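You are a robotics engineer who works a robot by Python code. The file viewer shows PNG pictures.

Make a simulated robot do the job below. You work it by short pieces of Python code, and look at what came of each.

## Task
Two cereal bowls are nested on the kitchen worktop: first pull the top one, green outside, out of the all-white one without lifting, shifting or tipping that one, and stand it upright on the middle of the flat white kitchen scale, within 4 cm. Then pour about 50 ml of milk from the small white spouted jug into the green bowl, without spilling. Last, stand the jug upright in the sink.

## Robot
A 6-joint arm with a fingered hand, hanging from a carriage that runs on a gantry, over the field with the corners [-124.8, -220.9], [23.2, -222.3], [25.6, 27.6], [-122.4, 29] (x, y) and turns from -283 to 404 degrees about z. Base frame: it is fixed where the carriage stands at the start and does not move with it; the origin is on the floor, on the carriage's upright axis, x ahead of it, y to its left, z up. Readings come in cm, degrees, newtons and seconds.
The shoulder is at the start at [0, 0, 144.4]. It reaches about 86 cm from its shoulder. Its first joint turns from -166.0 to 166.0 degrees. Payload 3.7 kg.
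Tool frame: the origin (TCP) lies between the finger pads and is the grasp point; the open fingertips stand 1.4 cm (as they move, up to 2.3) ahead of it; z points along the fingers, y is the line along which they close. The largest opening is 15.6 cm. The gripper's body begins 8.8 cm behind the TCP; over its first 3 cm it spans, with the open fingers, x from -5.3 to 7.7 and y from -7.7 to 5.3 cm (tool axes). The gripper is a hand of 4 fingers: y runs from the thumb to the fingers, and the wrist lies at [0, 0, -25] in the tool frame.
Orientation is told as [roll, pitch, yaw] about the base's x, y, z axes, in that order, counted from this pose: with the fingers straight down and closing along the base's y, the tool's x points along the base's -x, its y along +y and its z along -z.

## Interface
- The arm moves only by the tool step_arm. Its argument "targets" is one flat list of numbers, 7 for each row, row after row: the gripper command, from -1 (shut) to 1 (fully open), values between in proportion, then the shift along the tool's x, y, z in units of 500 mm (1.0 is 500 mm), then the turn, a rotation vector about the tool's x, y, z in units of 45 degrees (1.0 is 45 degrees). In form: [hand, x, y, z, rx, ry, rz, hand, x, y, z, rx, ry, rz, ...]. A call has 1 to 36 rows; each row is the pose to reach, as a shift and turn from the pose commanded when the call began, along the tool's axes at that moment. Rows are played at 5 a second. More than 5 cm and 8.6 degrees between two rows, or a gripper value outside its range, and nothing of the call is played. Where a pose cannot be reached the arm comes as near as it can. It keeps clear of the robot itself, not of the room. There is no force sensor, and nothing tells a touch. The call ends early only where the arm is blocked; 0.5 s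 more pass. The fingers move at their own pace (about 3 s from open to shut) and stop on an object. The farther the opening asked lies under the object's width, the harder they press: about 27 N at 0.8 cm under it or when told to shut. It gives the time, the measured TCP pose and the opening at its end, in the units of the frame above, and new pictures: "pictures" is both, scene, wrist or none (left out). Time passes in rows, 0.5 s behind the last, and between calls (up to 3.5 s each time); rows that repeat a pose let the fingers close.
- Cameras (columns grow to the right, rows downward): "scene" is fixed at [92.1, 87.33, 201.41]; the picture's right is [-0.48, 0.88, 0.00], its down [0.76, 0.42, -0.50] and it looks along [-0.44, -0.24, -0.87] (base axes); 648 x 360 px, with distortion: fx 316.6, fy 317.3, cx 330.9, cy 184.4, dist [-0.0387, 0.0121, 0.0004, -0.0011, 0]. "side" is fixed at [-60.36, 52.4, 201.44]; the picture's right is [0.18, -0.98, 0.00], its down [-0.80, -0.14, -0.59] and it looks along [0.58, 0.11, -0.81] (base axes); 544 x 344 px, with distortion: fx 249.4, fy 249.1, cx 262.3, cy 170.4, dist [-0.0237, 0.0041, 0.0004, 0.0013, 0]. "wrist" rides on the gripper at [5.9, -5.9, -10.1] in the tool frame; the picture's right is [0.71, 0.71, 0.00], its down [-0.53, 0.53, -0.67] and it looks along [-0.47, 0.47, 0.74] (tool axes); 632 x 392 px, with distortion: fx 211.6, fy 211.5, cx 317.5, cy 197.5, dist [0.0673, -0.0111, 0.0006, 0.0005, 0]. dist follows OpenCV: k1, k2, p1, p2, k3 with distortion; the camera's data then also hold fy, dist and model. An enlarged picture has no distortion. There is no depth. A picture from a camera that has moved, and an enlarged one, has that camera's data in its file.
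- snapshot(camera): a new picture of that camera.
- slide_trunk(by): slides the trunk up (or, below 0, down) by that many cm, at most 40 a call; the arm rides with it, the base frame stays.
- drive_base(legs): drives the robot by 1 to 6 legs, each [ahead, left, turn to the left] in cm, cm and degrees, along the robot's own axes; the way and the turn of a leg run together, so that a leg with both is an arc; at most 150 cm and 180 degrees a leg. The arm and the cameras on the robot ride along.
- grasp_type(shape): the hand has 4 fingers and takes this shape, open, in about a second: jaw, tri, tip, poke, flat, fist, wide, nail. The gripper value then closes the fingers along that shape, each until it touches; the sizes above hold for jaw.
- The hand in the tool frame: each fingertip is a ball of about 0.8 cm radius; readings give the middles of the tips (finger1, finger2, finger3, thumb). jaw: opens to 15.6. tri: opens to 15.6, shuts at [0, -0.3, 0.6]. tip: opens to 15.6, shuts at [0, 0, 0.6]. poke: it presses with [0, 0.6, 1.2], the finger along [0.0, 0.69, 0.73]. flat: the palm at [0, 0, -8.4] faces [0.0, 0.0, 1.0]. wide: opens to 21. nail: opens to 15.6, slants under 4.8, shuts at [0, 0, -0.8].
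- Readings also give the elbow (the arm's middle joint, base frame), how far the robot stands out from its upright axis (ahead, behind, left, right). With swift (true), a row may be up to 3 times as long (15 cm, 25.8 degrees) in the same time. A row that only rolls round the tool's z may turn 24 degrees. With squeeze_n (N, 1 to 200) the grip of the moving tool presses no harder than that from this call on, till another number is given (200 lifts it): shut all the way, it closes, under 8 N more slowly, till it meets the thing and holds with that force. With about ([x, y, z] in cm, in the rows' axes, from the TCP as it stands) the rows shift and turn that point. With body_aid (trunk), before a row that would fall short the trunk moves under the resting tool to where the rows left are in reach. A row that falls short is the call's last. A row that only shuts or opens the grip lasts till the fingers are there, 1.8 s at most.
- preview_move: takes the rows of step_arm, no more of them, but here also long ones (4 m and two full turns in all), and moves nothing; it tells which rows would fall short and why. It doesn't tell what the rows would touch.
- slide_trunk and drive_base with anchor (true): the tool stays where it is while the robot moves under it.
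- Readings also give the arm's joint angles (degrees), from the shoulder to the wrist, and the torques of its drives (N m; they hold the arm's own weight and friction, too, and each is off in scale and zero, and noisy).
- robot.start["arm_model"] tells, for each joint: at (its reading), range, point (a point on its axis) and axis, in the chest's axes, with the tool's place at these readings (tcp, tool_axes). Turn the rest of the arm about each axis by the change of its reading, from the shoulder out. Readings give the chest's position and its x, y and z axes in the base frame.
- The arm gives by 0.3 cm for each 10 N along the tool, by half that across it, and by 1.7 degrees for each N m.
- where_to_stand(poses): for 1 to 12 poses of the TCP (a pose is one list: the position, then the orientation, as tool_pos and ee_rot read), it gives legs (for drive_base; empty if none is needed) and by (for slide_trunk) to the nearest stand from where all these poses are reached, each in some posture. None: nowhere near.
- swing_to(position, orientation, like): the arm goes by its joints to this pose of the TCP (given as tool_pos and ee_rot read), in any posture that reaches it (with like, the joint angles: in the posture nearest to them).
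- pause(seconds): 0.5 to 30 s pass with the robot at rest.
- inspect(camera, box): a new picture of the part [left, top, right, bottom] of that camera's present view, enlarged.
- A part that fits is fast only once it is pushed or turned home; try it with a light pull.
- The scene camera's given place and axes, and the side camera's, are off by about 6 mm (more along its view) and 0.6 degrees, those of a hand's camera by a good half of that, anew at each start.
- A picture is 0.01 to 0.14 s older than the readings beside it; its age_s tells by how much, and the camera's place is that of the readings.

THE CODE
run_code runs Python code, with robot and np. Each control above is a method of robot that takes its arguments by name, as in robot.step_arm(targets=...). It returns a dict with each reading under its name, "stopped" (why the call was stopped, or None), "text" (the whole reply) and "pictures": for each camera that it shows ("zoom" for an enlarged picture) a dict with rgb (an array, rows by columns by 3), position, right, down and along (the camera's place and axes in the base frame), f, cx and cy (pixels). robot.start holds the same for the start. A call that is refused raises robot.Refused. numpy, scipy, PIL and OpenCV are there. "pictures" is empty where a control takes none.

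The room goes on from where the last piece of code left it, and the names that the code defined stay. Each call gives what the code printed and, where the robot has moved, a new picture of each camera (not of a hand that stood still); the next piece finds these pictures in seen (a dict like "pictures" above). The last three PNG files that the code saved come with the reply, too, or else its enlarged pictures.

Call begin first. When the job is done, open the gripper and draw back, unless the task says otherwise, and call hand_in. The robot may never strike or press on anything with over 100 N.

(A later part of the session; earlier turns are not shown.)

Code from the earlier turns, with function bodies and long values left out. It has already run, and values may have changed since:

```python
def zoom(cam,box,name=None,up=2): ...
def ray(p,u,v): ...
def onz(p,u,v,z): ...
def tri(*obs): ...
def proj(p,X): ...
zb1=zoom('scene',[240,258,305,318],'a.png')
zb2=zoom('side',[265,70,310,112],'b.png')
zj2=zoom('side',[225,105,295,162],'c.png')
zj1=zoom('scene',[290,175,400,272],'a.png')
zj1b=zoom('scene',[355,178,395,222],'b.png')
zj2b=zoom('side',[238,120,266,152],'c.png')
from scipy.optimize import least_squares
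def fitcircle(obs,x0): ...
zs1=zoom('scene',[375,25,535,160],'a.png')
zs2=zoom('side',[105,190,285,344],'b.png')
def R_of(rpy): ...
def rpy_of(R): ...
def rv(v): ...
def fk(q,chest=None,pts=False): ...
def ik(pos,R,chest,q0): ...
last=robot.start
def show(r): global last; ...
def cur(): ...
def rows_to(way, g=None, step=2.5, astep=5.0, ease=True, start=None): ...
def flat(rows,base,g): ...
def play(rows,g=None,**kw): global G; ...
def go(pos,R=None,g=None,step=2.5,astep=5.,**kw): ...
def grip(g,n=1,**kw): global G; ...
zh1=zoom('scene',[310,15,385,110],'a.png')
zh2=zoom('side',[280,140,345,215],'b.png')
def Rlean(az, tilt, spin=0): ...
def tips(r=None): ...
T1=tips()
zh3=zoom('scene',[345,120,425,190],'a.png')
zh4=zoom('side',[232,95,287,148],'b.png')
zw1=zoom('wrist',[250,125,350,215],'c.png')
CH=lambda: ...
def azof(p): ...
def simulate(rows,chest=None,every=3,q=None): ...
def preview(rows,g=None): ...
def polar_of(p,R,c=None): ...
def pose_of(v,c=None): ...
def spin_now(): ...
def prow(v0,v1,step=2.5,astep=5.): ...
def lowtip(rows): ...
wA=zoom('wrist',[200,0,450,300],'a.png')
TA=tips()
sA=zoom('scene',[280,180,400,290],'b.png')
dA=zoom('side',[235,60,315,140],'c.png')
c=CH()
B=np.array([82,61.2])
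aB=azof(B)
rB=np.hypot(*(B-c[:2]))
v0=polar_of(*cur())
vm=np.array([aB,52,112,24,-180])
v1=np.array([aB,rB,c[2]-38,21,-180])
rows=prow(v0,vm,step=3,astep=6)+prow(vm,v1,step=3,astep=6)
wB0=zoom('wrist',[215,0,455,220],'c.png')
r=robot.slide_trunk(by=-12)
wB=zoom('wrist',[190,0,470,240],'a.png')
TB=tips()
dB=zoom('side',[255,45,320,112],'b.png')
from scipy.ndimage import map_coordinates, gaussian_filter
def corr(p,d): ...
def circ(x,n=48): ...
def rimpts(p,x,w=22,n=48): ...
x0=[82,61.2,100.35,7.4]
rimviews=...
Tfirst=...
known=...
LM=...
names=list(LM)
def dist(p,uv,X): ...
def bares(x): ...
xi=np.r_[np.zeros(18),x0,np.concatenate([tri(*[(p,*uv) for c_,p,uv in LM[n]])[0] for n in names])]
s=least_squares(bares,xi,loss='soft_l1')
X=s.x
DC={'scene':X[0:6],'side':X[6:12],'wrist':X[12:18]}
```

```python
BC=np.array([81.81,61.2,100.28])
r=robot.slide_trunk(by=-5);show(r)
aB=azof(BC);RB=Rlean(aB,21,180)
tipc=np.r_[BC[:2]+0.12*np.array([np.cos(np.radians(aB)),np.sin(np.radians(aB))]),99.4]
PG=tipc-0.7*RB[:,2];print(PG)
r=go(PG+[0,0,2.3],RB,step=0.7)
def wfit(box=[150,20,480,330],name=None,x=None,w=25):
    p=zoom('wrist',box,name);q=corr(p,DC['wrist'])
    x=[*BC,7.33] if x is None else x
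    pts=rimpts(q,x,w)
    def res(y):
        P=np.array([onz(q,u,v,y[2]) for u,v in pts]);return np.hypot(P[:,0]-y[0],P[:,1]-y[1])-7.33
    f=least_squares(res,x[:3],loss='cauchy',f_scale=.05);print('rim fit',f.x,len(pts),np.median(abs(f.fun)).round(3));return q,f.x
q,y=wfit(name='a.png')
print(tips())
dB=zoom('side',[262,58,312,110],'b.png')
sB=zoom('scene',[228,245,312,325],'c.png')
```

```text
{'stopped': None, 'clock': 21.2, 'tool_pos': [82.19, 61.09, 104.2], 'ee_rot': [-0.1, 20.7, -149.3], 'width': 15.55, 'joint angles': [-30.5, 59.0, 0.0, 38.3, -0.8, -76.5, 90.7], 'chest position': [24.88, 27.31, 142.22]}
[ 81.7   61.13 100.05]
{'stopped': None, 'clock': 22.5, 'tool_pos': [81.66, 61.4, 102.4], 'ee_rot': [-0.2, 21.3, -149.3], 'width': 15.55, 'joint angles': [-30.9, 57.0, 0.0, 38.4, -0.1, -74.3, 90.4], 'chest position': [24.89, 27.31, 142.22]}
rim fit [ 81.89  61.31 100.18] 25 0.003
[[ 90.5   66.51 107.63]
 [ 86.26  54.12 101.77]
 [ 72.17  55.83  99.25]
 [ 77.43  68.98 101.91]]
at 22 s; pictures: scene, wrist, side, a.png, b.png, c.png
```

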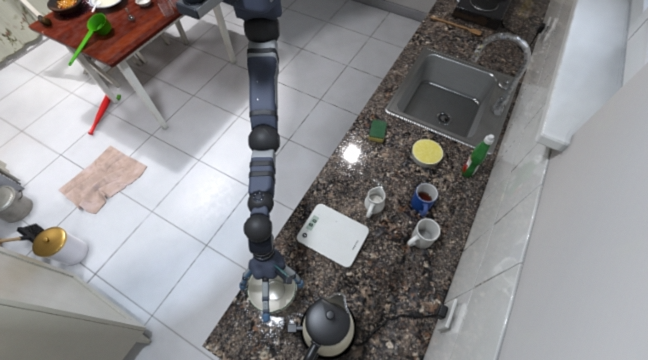

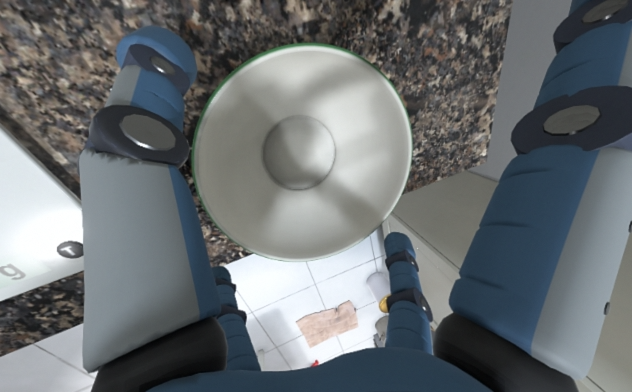

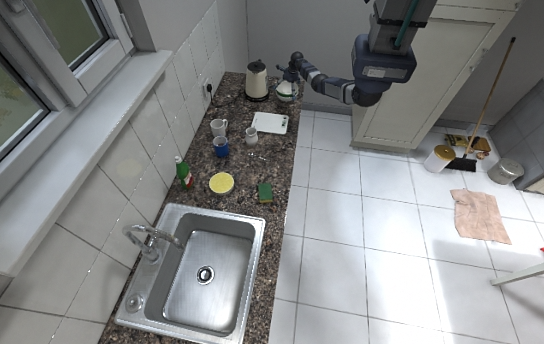

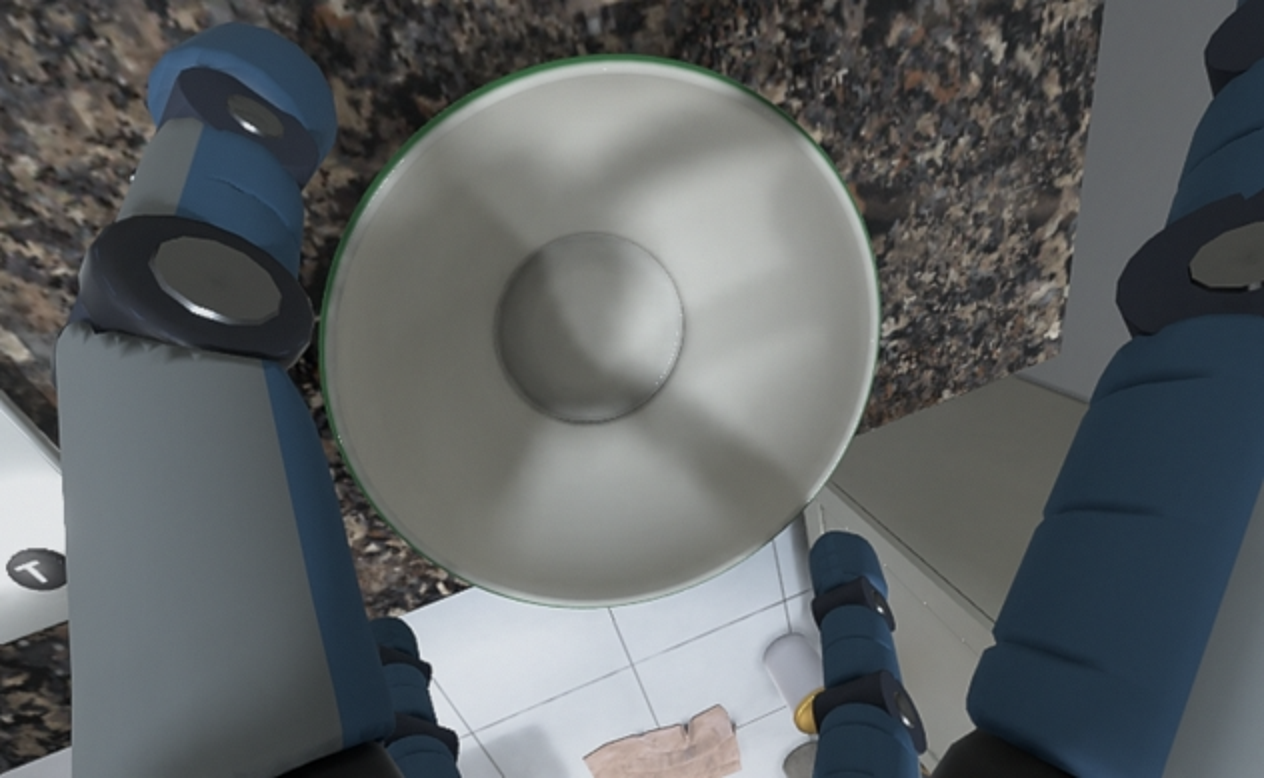

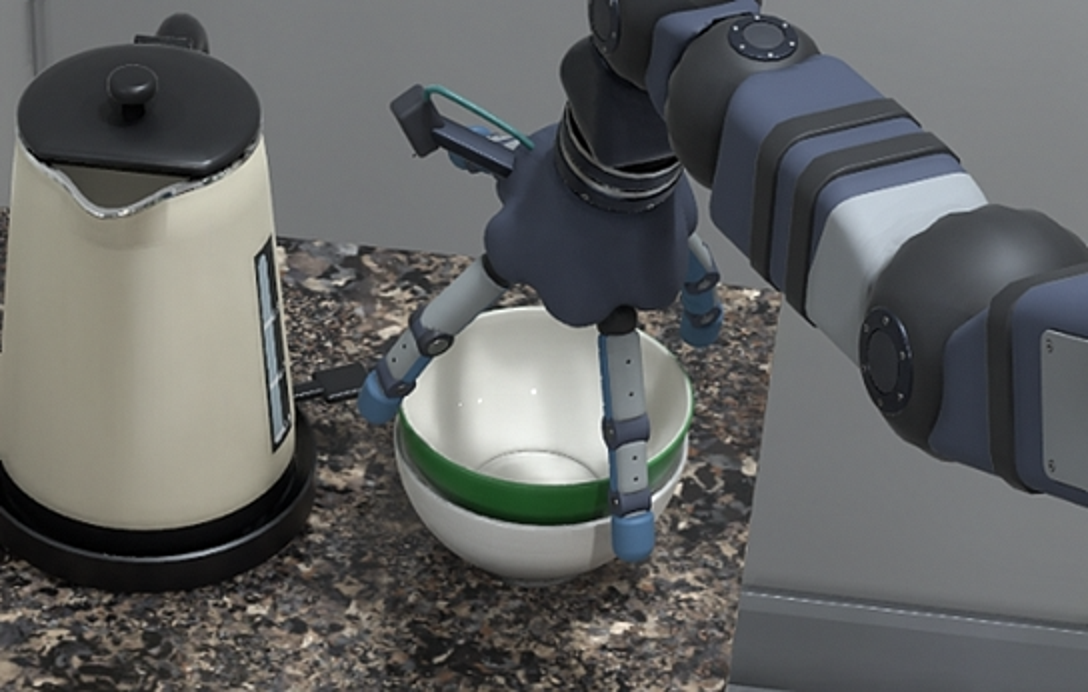

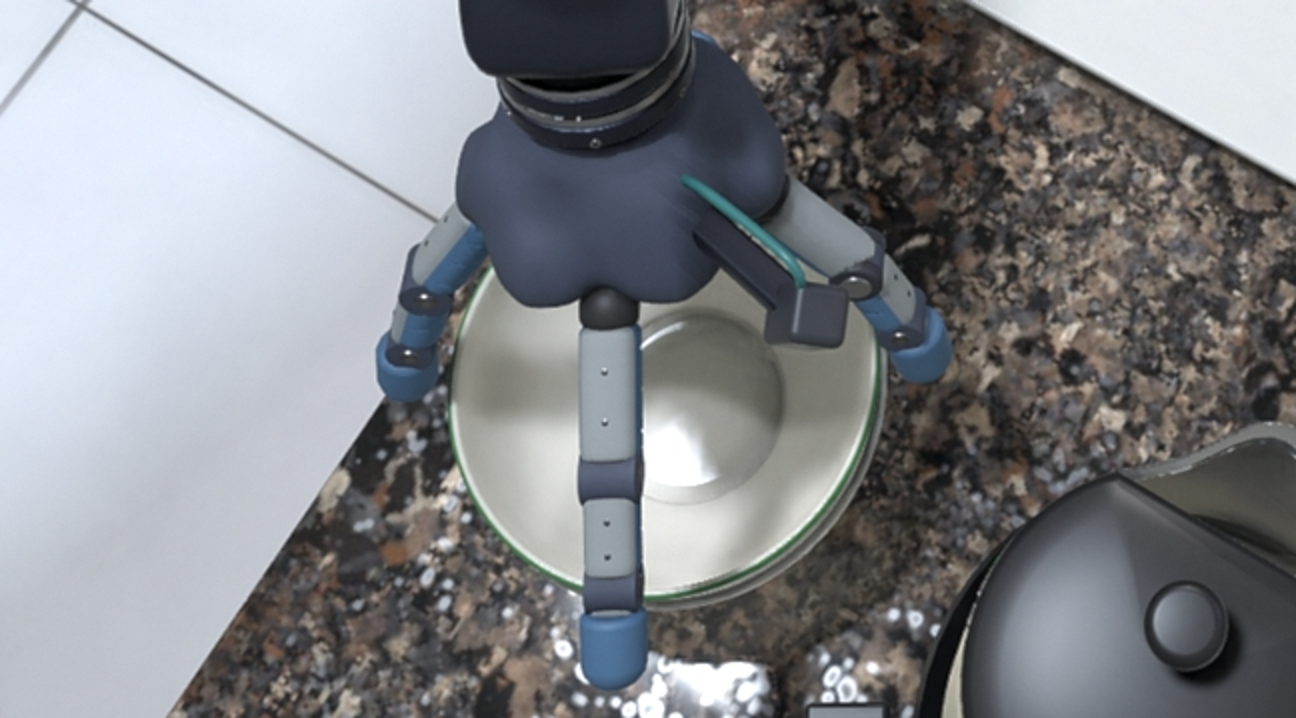

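```python
def rel(d,w=(0,0,0),n=None,g=None,**kw):
    # relative move in base axes from the commanded pose
    p,R=cur();d=np.array(d,float)
    n=n or int(max(2,np.ceil(np.linalg.norm(d)/0.5)))
    rows=[(p+d*s,rv(np.array(w,float)*s)@R) for s in [(lambda s:s*s*(3-2*s))(i/n) for i in range(1,n+1)]]
    return play(rows,g,**kw)
lat=np.array([-np.sin(np.radians(aB)),np.cos(np.radians(aB)),0]);rad_=np.array([lat[1],-lat[0],0])
r=rel(-0.22*lat+0.03*rad_+[0,0,-1.2],n=4)
q,y=wfit();T=tips();m=(T[1]+T[3])/2;print(m,(m-y)@lat,(m-y)@rad_,m[2]-y[2])
```

```text
{'stopped': None, 'clock': 23.5, 'tool_pos': [81.75, 61.19, 101.19], 'ee_rot': [-0.2, 21.3, -149.4], 'width': 15.55, 'joint angles': [-30.7, 57.5, 0.0, 34.8, -0.3, -71.0, 90.4], 'chest position': [24.89, 27.31, 142.22]}
rim fit [ 81.83  61.37 100.24] 18 0.005
[ 81.93  61.34 100.63] -0.07560937489700427 0.07286051946163423 0.38742879797224816
at 24 s; pictures: scene, wrist, side, 062_zoom.png
```

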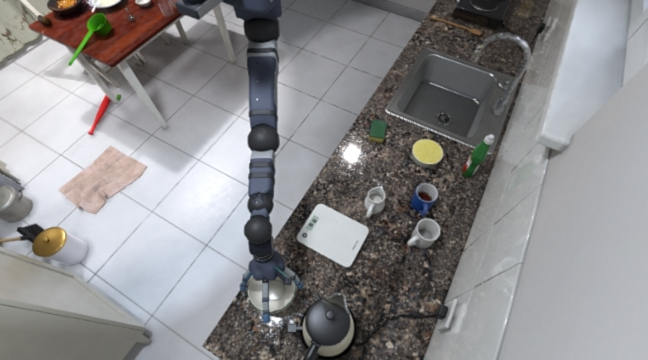

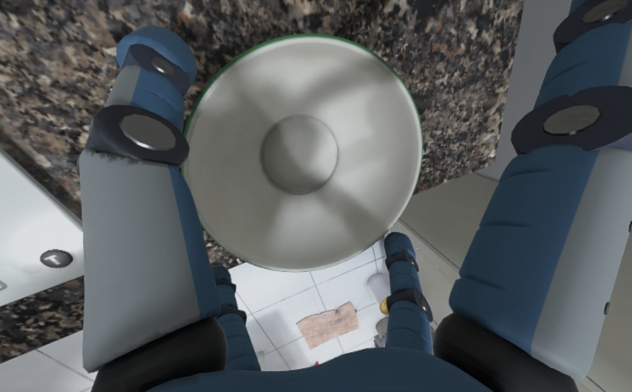

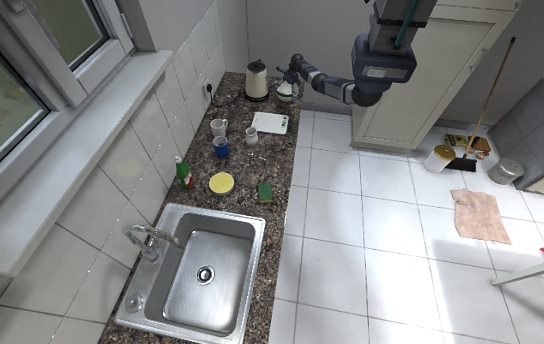

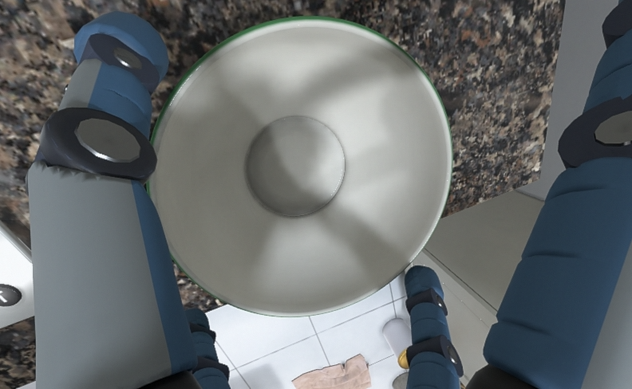

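```python
r=rel(0.03*lat+0.03*rad_+[0,0,-1.25],n=5)
q,y=wfit(name='a.png');T=tips();m=(T[1]+T[3])/2;print(m,(m-y)@lat,(m-y)@rad_,m[2]-y[2]);print(last['fingertips'])
dB=zoom('side',[265,70,310,112],'b.png')
sB=zoom('scene',[228,245,312,325],'c.png')
```

```text
{'stopped': None, 'clock': 24.8, 'tool_pos': [81.8, 61.22, 99.92], 'ee_rot': [-0.2, 21.3, -149.3], 'width': 15.55, 'joint angles': [-30.7, 58.2, 0.0, 30.4, -0.3, -67.4, 90.3], 'chest position': [24.89, 27.31, 142.22]}
rim fit [ 81.85  61.3  100.28] 16 0.004
[81.98 61.37 99.36] -0.00789666702318707 0.15264653548874782 -0.9168668367100139
[[11.41, 0.11, -1.16], [-0.01, 8.61, 0.64], [-11.4, -0.06, -1.06], [0.04, -8.68, 0.57]]
at 25 s; pictures: scene, wrist, side, a.png, b.png, c.png
```

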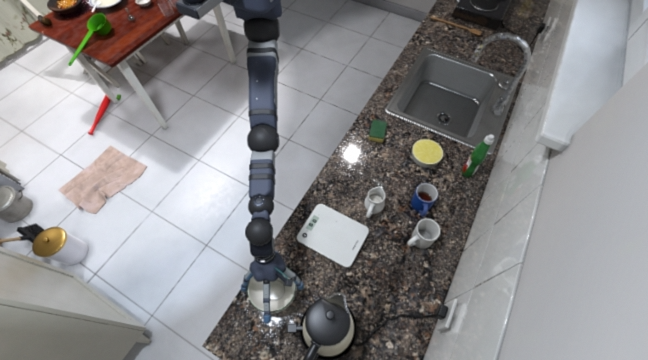

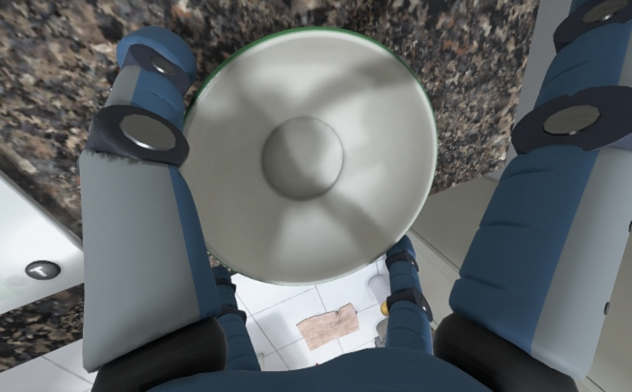

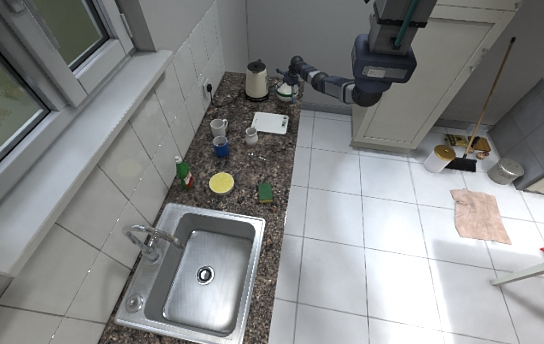

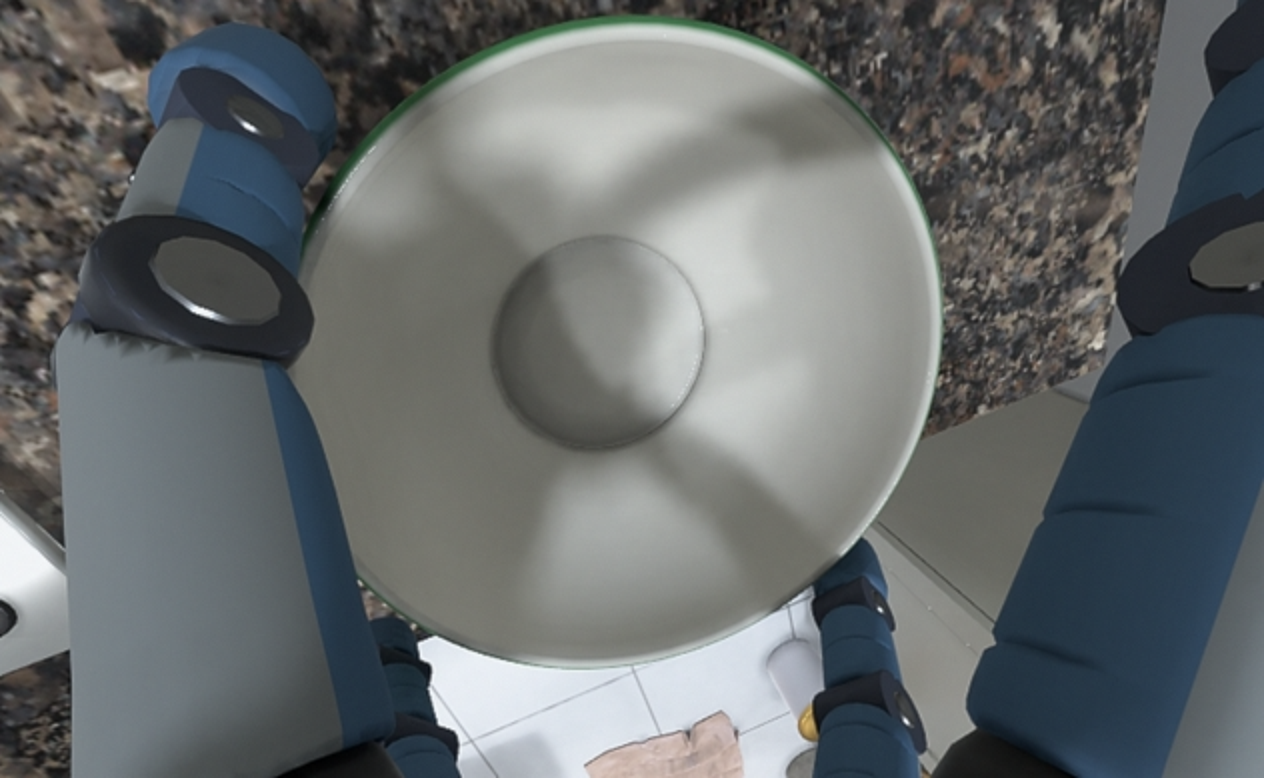

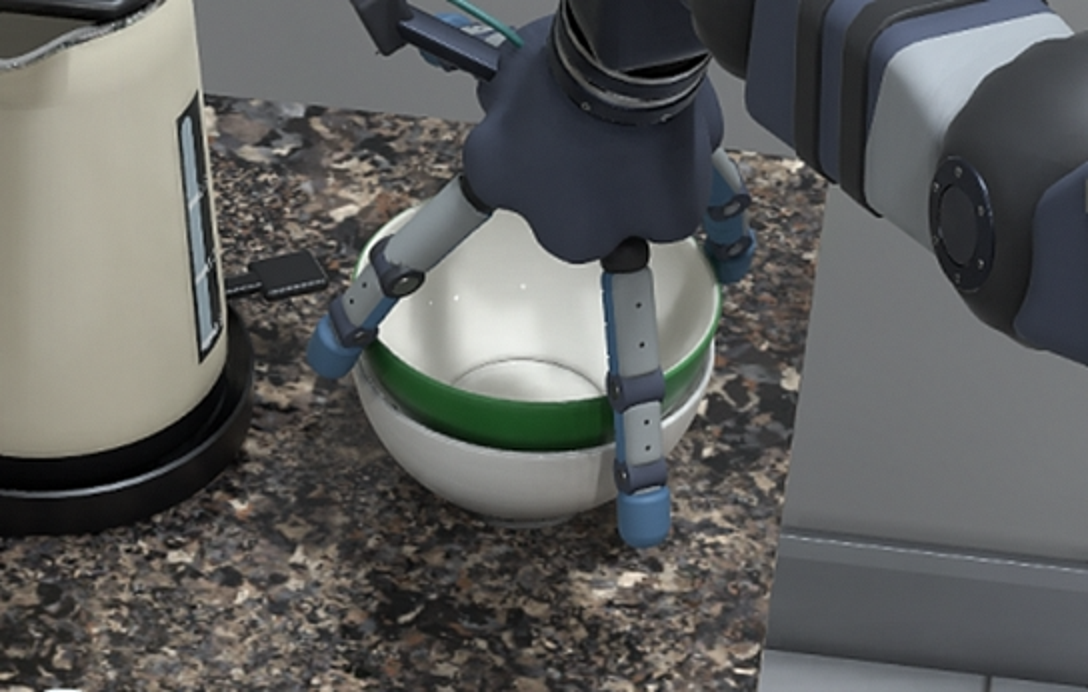

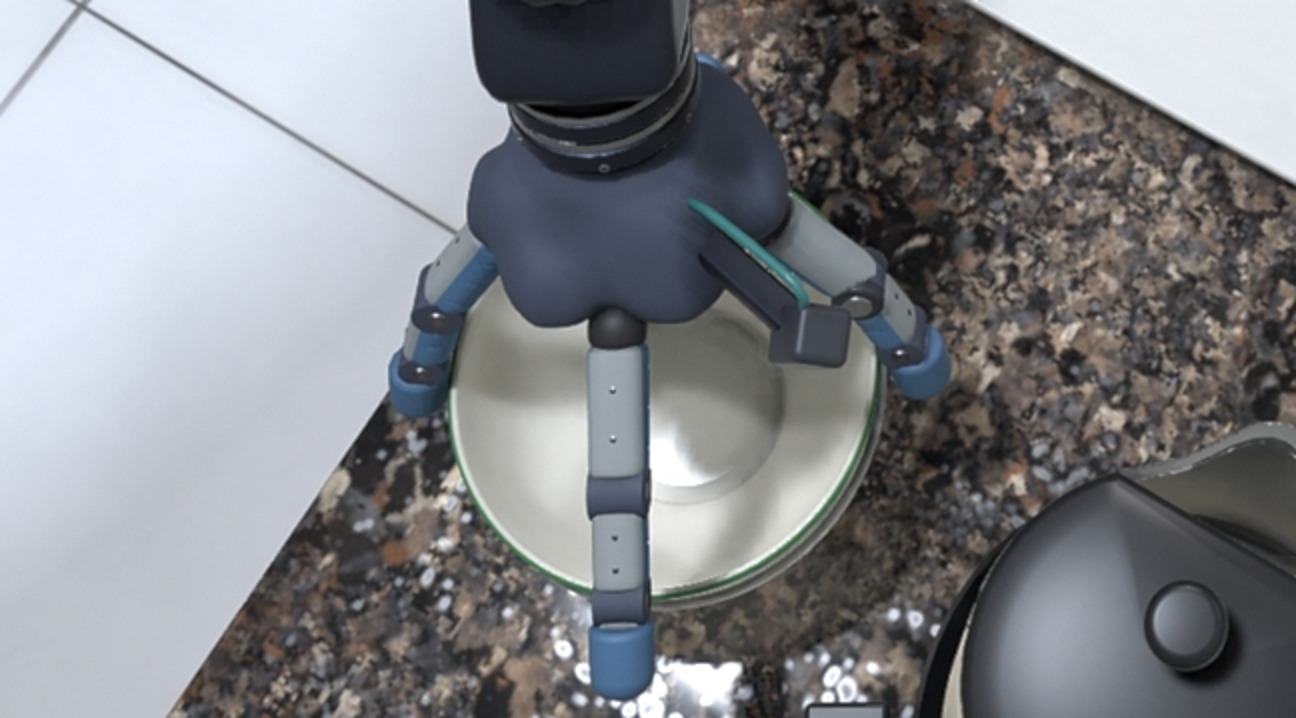

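```python
r=grip(0.6,n=5,squeeze_n=16)
q,y=wfit(name='a.png');T=tips();m=(T[1]+T[3])/2;print(m,(m-y)@lat,(m-y)@rad_,m[2]-y[2]);print(last['joint torques'])
dB=zoom('side',[265,70,310,112],'b.png')
```

```text
{'stopped': None, 'clock': 26.6, 'tool_pos': [81.81, 61.18, 99.88], 'ee_rot': [-0.3, 21.1, -149.4], 'width': 14.44, 'joint angles': [-30.6, 58.2, 0.0, 30.3, -0.7, -67.3, 90.7], 'chest position': [24.88, 27.3, 142.21]}
[[9.45, -0.09, 0.36], [0.0, 7.85, 0.56], [-9.42, 0.01, 0.35], [-0.02, -7.88, 0.6]]
rim fit [ 81.69  61.26 100.2 ] 16 0.002
[81.97 61.3  99.34] -0.1096442209385812 0.2628214050194546 -0.8602368914985874
[-0.83, 27.74, 0.24, 6.29, 0.05, 0.55, -0.15]
at 27 s; pictures: scene, wrist, side, a.png, b.png
```

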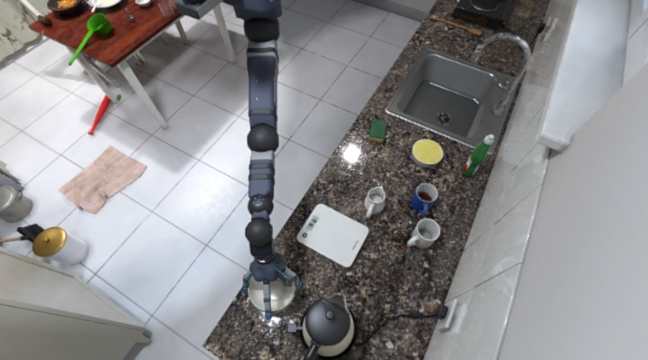

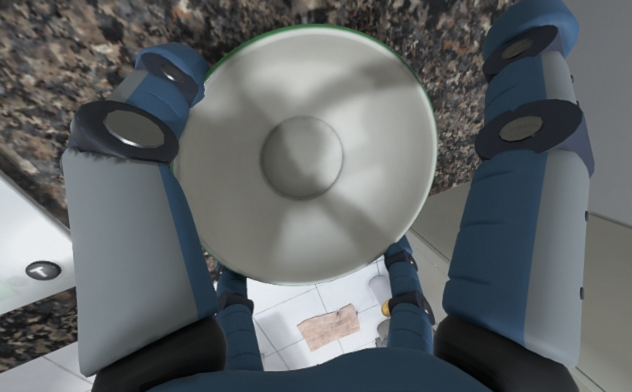

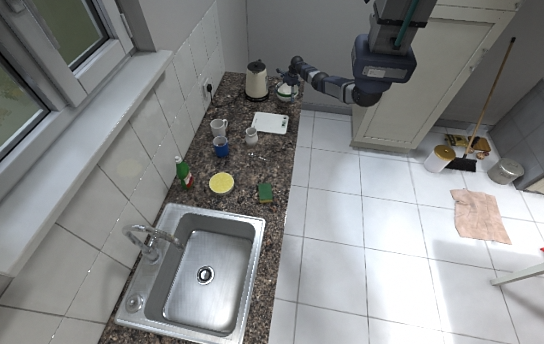

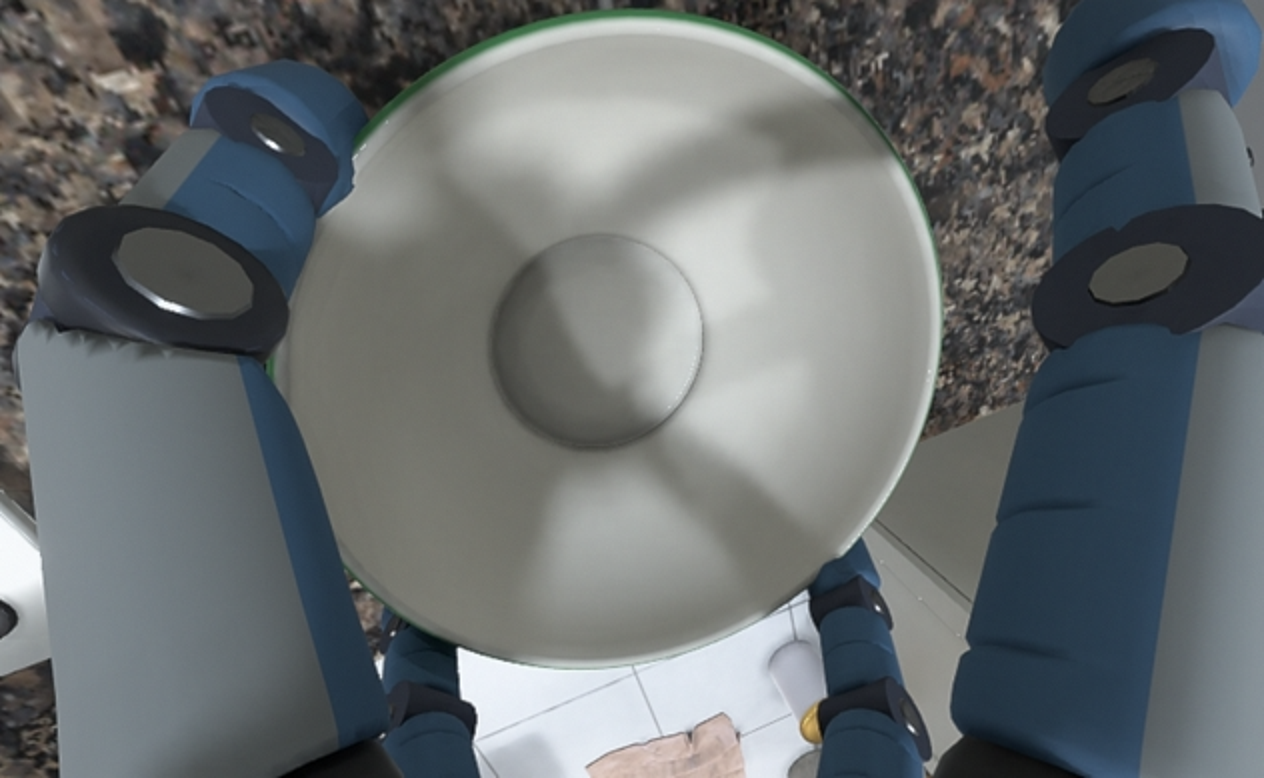

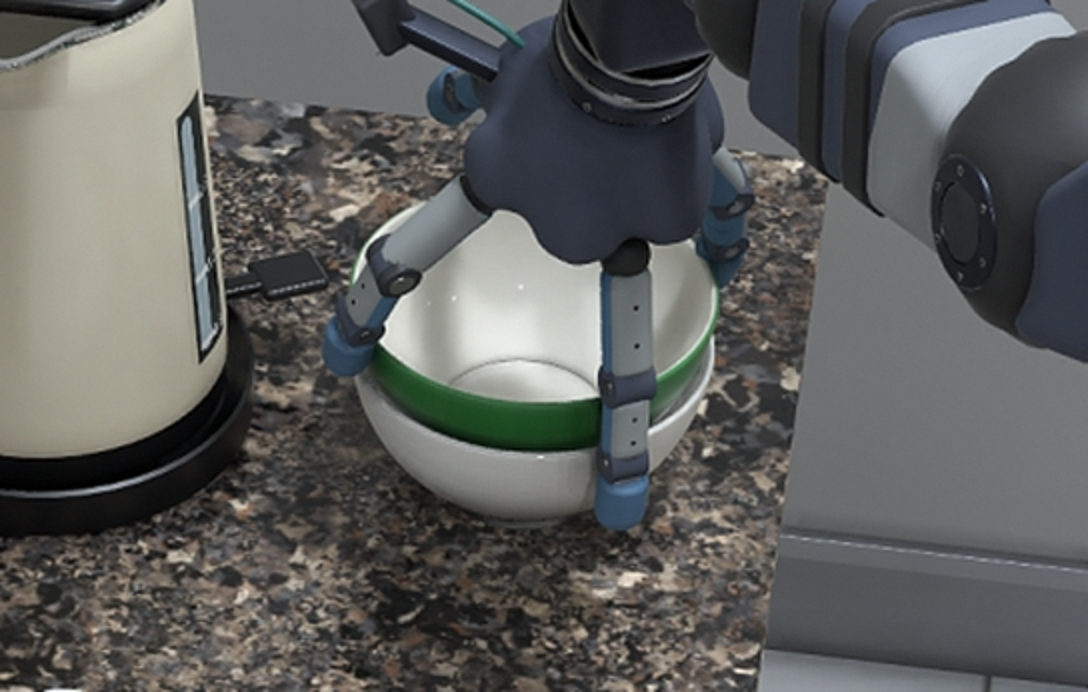

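```python
r=grip(0.73,n=4,squeeze_n=18)
T=tips();print(T, np.hypot(*(T[2]-BC)[:2]))
```

```text
{'stopped': None, 'clock': 27.6, 'tool_pos': [81.78, 61.23, 99.88], 'ee_rot': [-0.2, 21.1, -149.3], 'width': 14.4, 'joint angles': [-30.6, 58.2, 0.0, 30.4, -0.6, -67.3, 90.6], 'chest position': [24.87, 27.31, 142.21]}
[[9.0, 0.0, 0.4], [0.02, 7.88, 0.5], [-9.04, 0.03, 0.38], [-0.02, -7.88, 0.6]]
[[ 89.12  65.59 102.75]
 [ 85.98  54.56  99.4 ]
 [ 74.66  56.97  96.27]
 [ 77.92  68.1   99.34]] 8.30755289483996
at 28 s; pictures: scene, wrist, side
```

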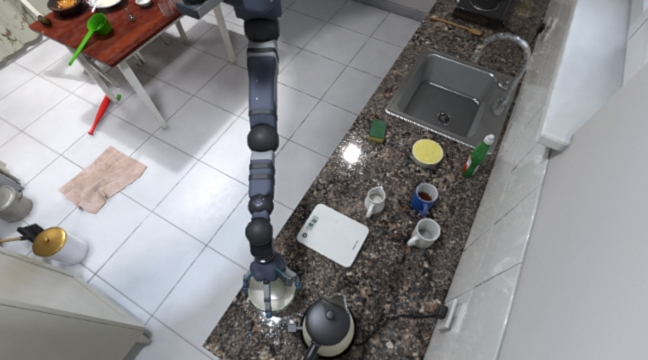

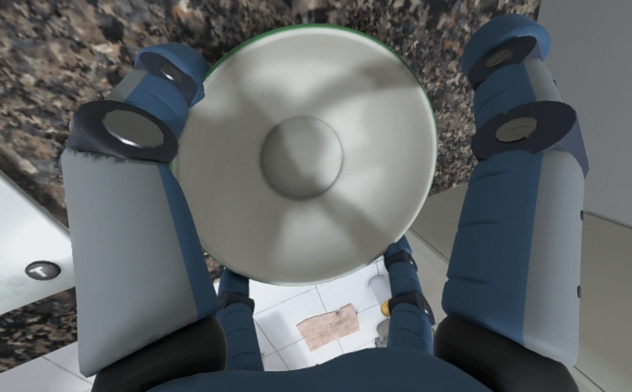

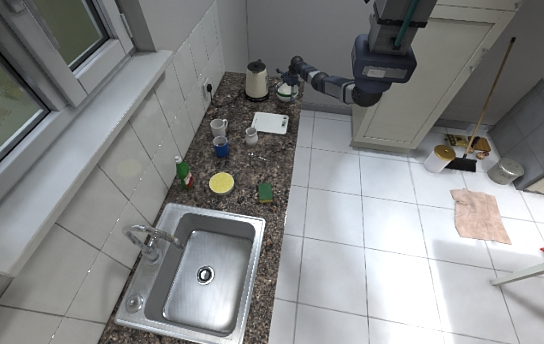

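```python
dB=zoom('side',[272,78,304,108],'a.png')
r=grip(0.73,n=6,squeeze_n=11)
T=tips();print(T, np.hypot(*(T[2]-BC)[:2]))
r=robot.pause(seconds=1.5);show(r);print(r['fingertips'])
dB=zoom('side',[272,78,304,108],'b.png')
```

```text
{'stopped': None, 'clock': 28.9, 'tool_pos': [81.78, 61.21, 99.9], 'ee_rot': [-0.2, 21.1, -149.4], 'width': 14.56, 'joint angles': [-30.7, 58.2, 0.0, 30.4, -0.4, -67.4, 90.4], 'chest position': [24.87, 27.3, 142.22]}
[[9.0, 0.0, 0.4], [-0.03, 7.9, 0.61], [-9.04, 0.03, 0.38], [0.0, -7.99, 0.61]]
[[ 89.13  65.56 102.77]
 [ 85.97  54.51  99.29]
 [ 74.65  56.96  96.29]
 [ 77.89  68.2   99.36]] 8.317797531042737
{'stopped': None, 'clock': 30.4, 'tool_pos': [81.78, 61.21, 99.9], 'ee_rot': [-0.2, 21.1, -149.4], 'width': 14.56, 'joint angles': [-30.7, 58.2, 0.0, 30.4, -0.4, -67.4, 90.4], 'chest position': [24.87, 27.3, 142.21]}
[[9.0, 0.0, 0.4], [-0.03, 7.9, 0.61], [-9.04, 0.03, 0.38], [0.0, -7.99, 0.61]]
at 30 s; pictures: scene, wrist, side, a.png, b.png
```

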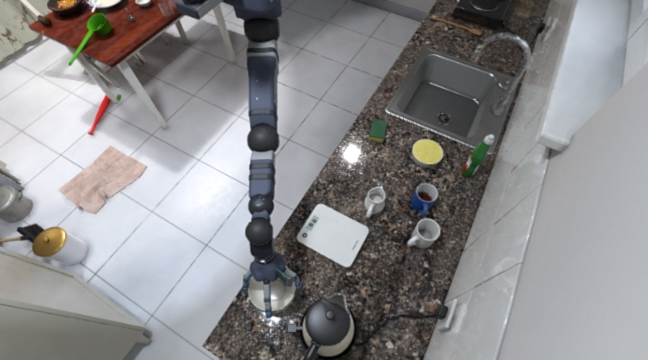

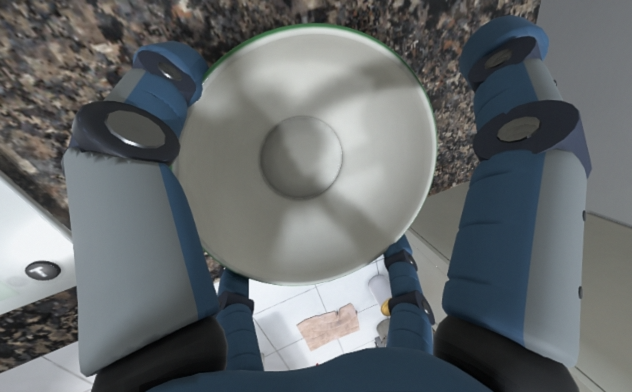

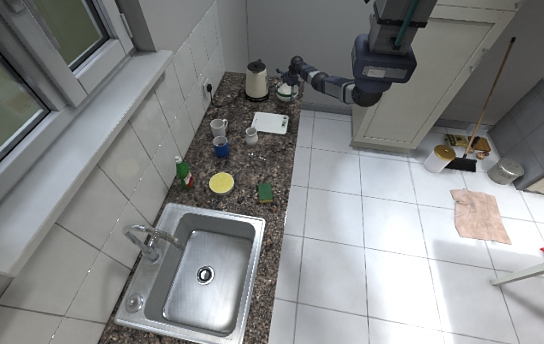

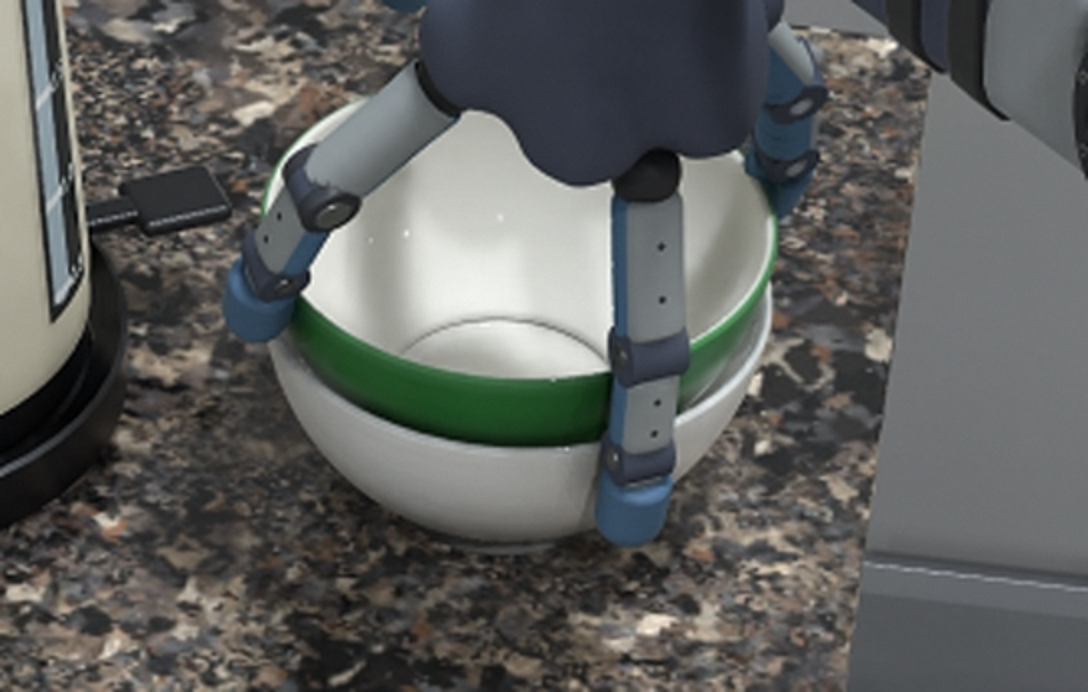

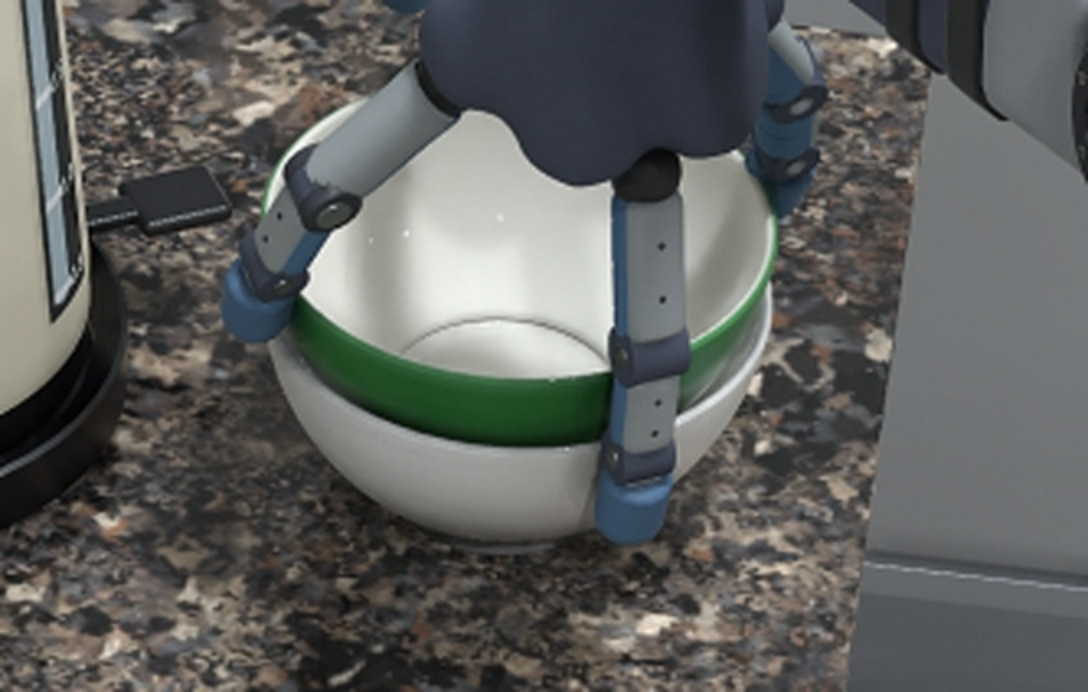

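```python
r=grip(0.6,n=3,squeeze_n=18)
p,R=cur()
rows=[(p+np.array([0,0,h])-d*rad_,R) for h,d in [(0.1,0.02),(0.25,0.05),(0.45,0.1),(0.7,0.17),(0.95,0.25),(1.2,0.32)]]
r=play(rows);print(r['fingertips'],r['joint torques'])
q,y=wfit(name='a.png',x=[81.55,61.05,101.3,7.33]);T=tips();m=(T[1]+T[3])/2;print(m,(m-y)@lat,(m-y)@rad_,m[2]-y[2]);print(np.hypot(*(T[2]-BC)[:2]),T[2])
dB=zoom('side',[265,70,310,112],'b.png')
```

```text
{'stopped': None, 'clock': 31.2, 'tool_pos': [81.77, 61.22, 99.88], 'ee_rot': [-0.3, 21.1, -149.4], 'width': 14.37, 'joint angles': [-30.6, 58.2, 0.0, 30.4, -0.8, -67.3, 90.7], 'chest position': [24.87, 27.31, 142.21]}
[[9.0, 0.0, 0.4], [-0.03, 7.9, 0.61], [-9.04, 0.03, 0.38], [0.06, -7.9, 0.61]]
{'stopped': None, 'clock': 32.7, 'tool_pos': [81.34, 61.03, 101.25], 'ee_rot': [-0.1, 21.2, -149.3], 'width': 14.4, 'joint angles': [-30.7, 55.7, 0.0, 38.5, -0.4, -73.0, 90.4], 'chest position': [24.87, 27.3, 142.21]}
[[9.0, 0.0, 0.4], [-0.03, 7.9, 0.61], [-9.04, 0.03, 0.38], [0.06, -7.9, 0.61]] [-0.01, 28.66, 0.21, 7.0, 0.04, 0.81, -0.08]
rim fit [ 81.41  61.18 101.6 ] 18 0.004
[ 81.54  61.15 100.69] -0.09007220512798284 0.10136644500424061 -0.9148337418619406
8.781930417753712 [74.23 56.77 97.63]
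at 33 s; pictures: scene, wrist, side, a.png, b.png
```

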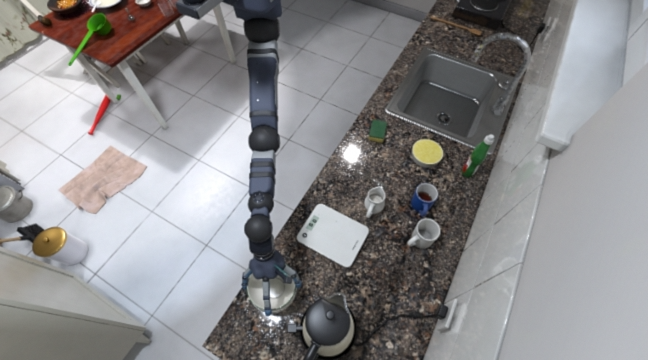

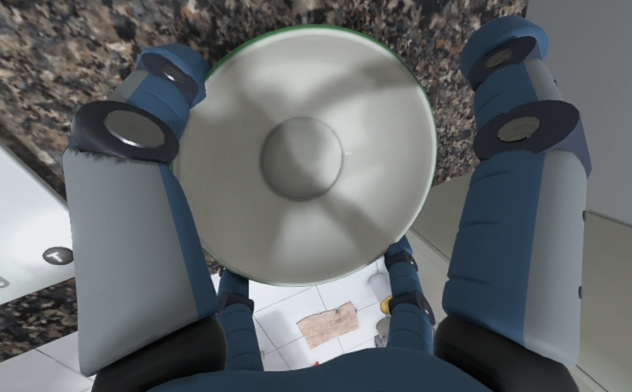

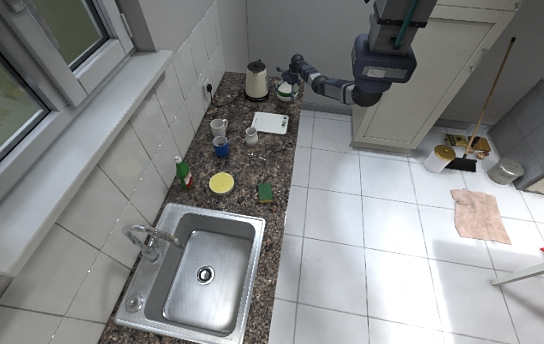

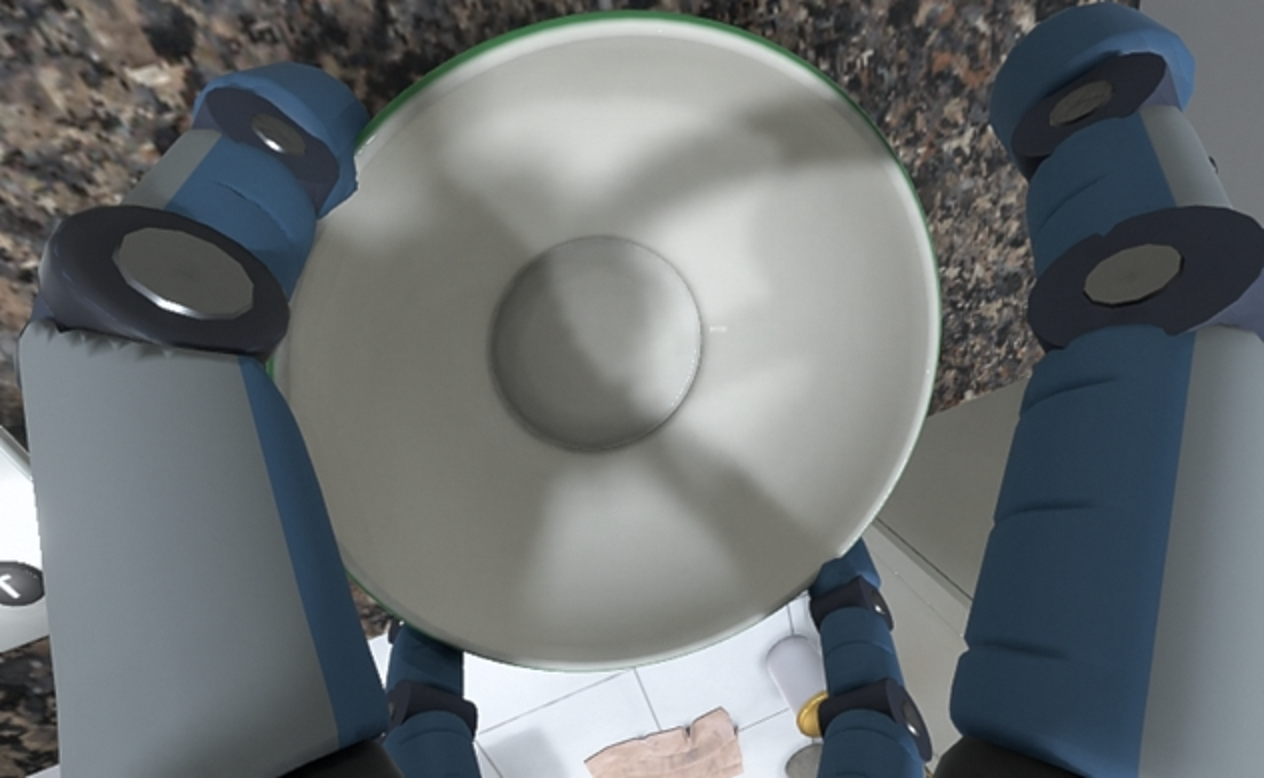

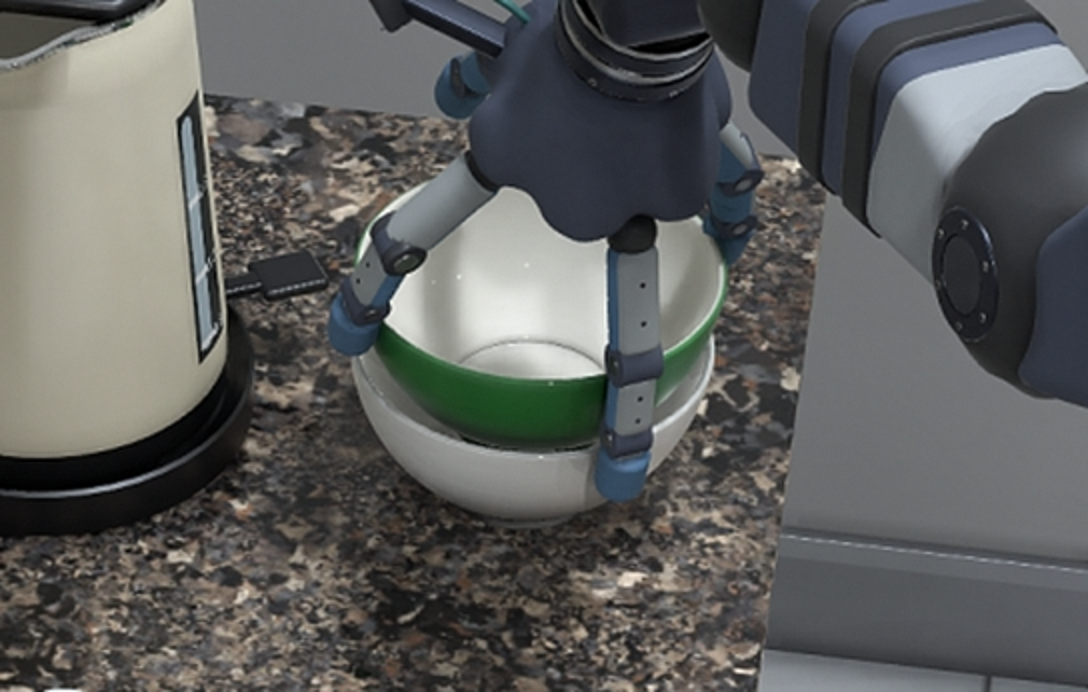

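```python
r=rel([0,0,1.5],n=5)
r=robot.slide_trunk(by=6);show(r)
q,y=wfit(name='a.png',x=[81.45,61.15,r['tool_pos'][2]+0.35,7.33]);T=tips();m=(T[1]+T[3])/2;print(m,(m-y)@lat,(m-y)@rad_,m[2]-y[2])
dB=zoom('side',[265,70,310,112],'b.png')
```

```text
{'stopped': None, 'clock': 34.2, 'tool_pos': [81.5, 61.04, 102.9], 'ee_rot': [-0.1, 21.2, -149.3], 'width': 14.4, 'joint angles': [-30.7, 55.7, 0.0, 41.9, -0.5, -76.4, 90.5], 'chest position': [24.88, 27.3, 142.21]}
{'stopped': None, 'clock': 35.5, 'tool_pos': [81.29, 60.91, 108.42], 'ee_rot': [-0.1, 21.2, -149.3], 'width': 14.4, 'joint angles': [-30.8, 55.5, 0.0, 42.3, -0.2, -76.6, 90.3], 'chest position': [24.91, 27.36, 148.29]}
rim fit [ 81.42  61.17 108.92] 16 0.003
[ 81.49  61.03 107.86] -0.1560764972190819 -0.01148902744294929 -1.067159802615322
at 35 s; pictures: scene, wrist, side, a.png, b.png
```

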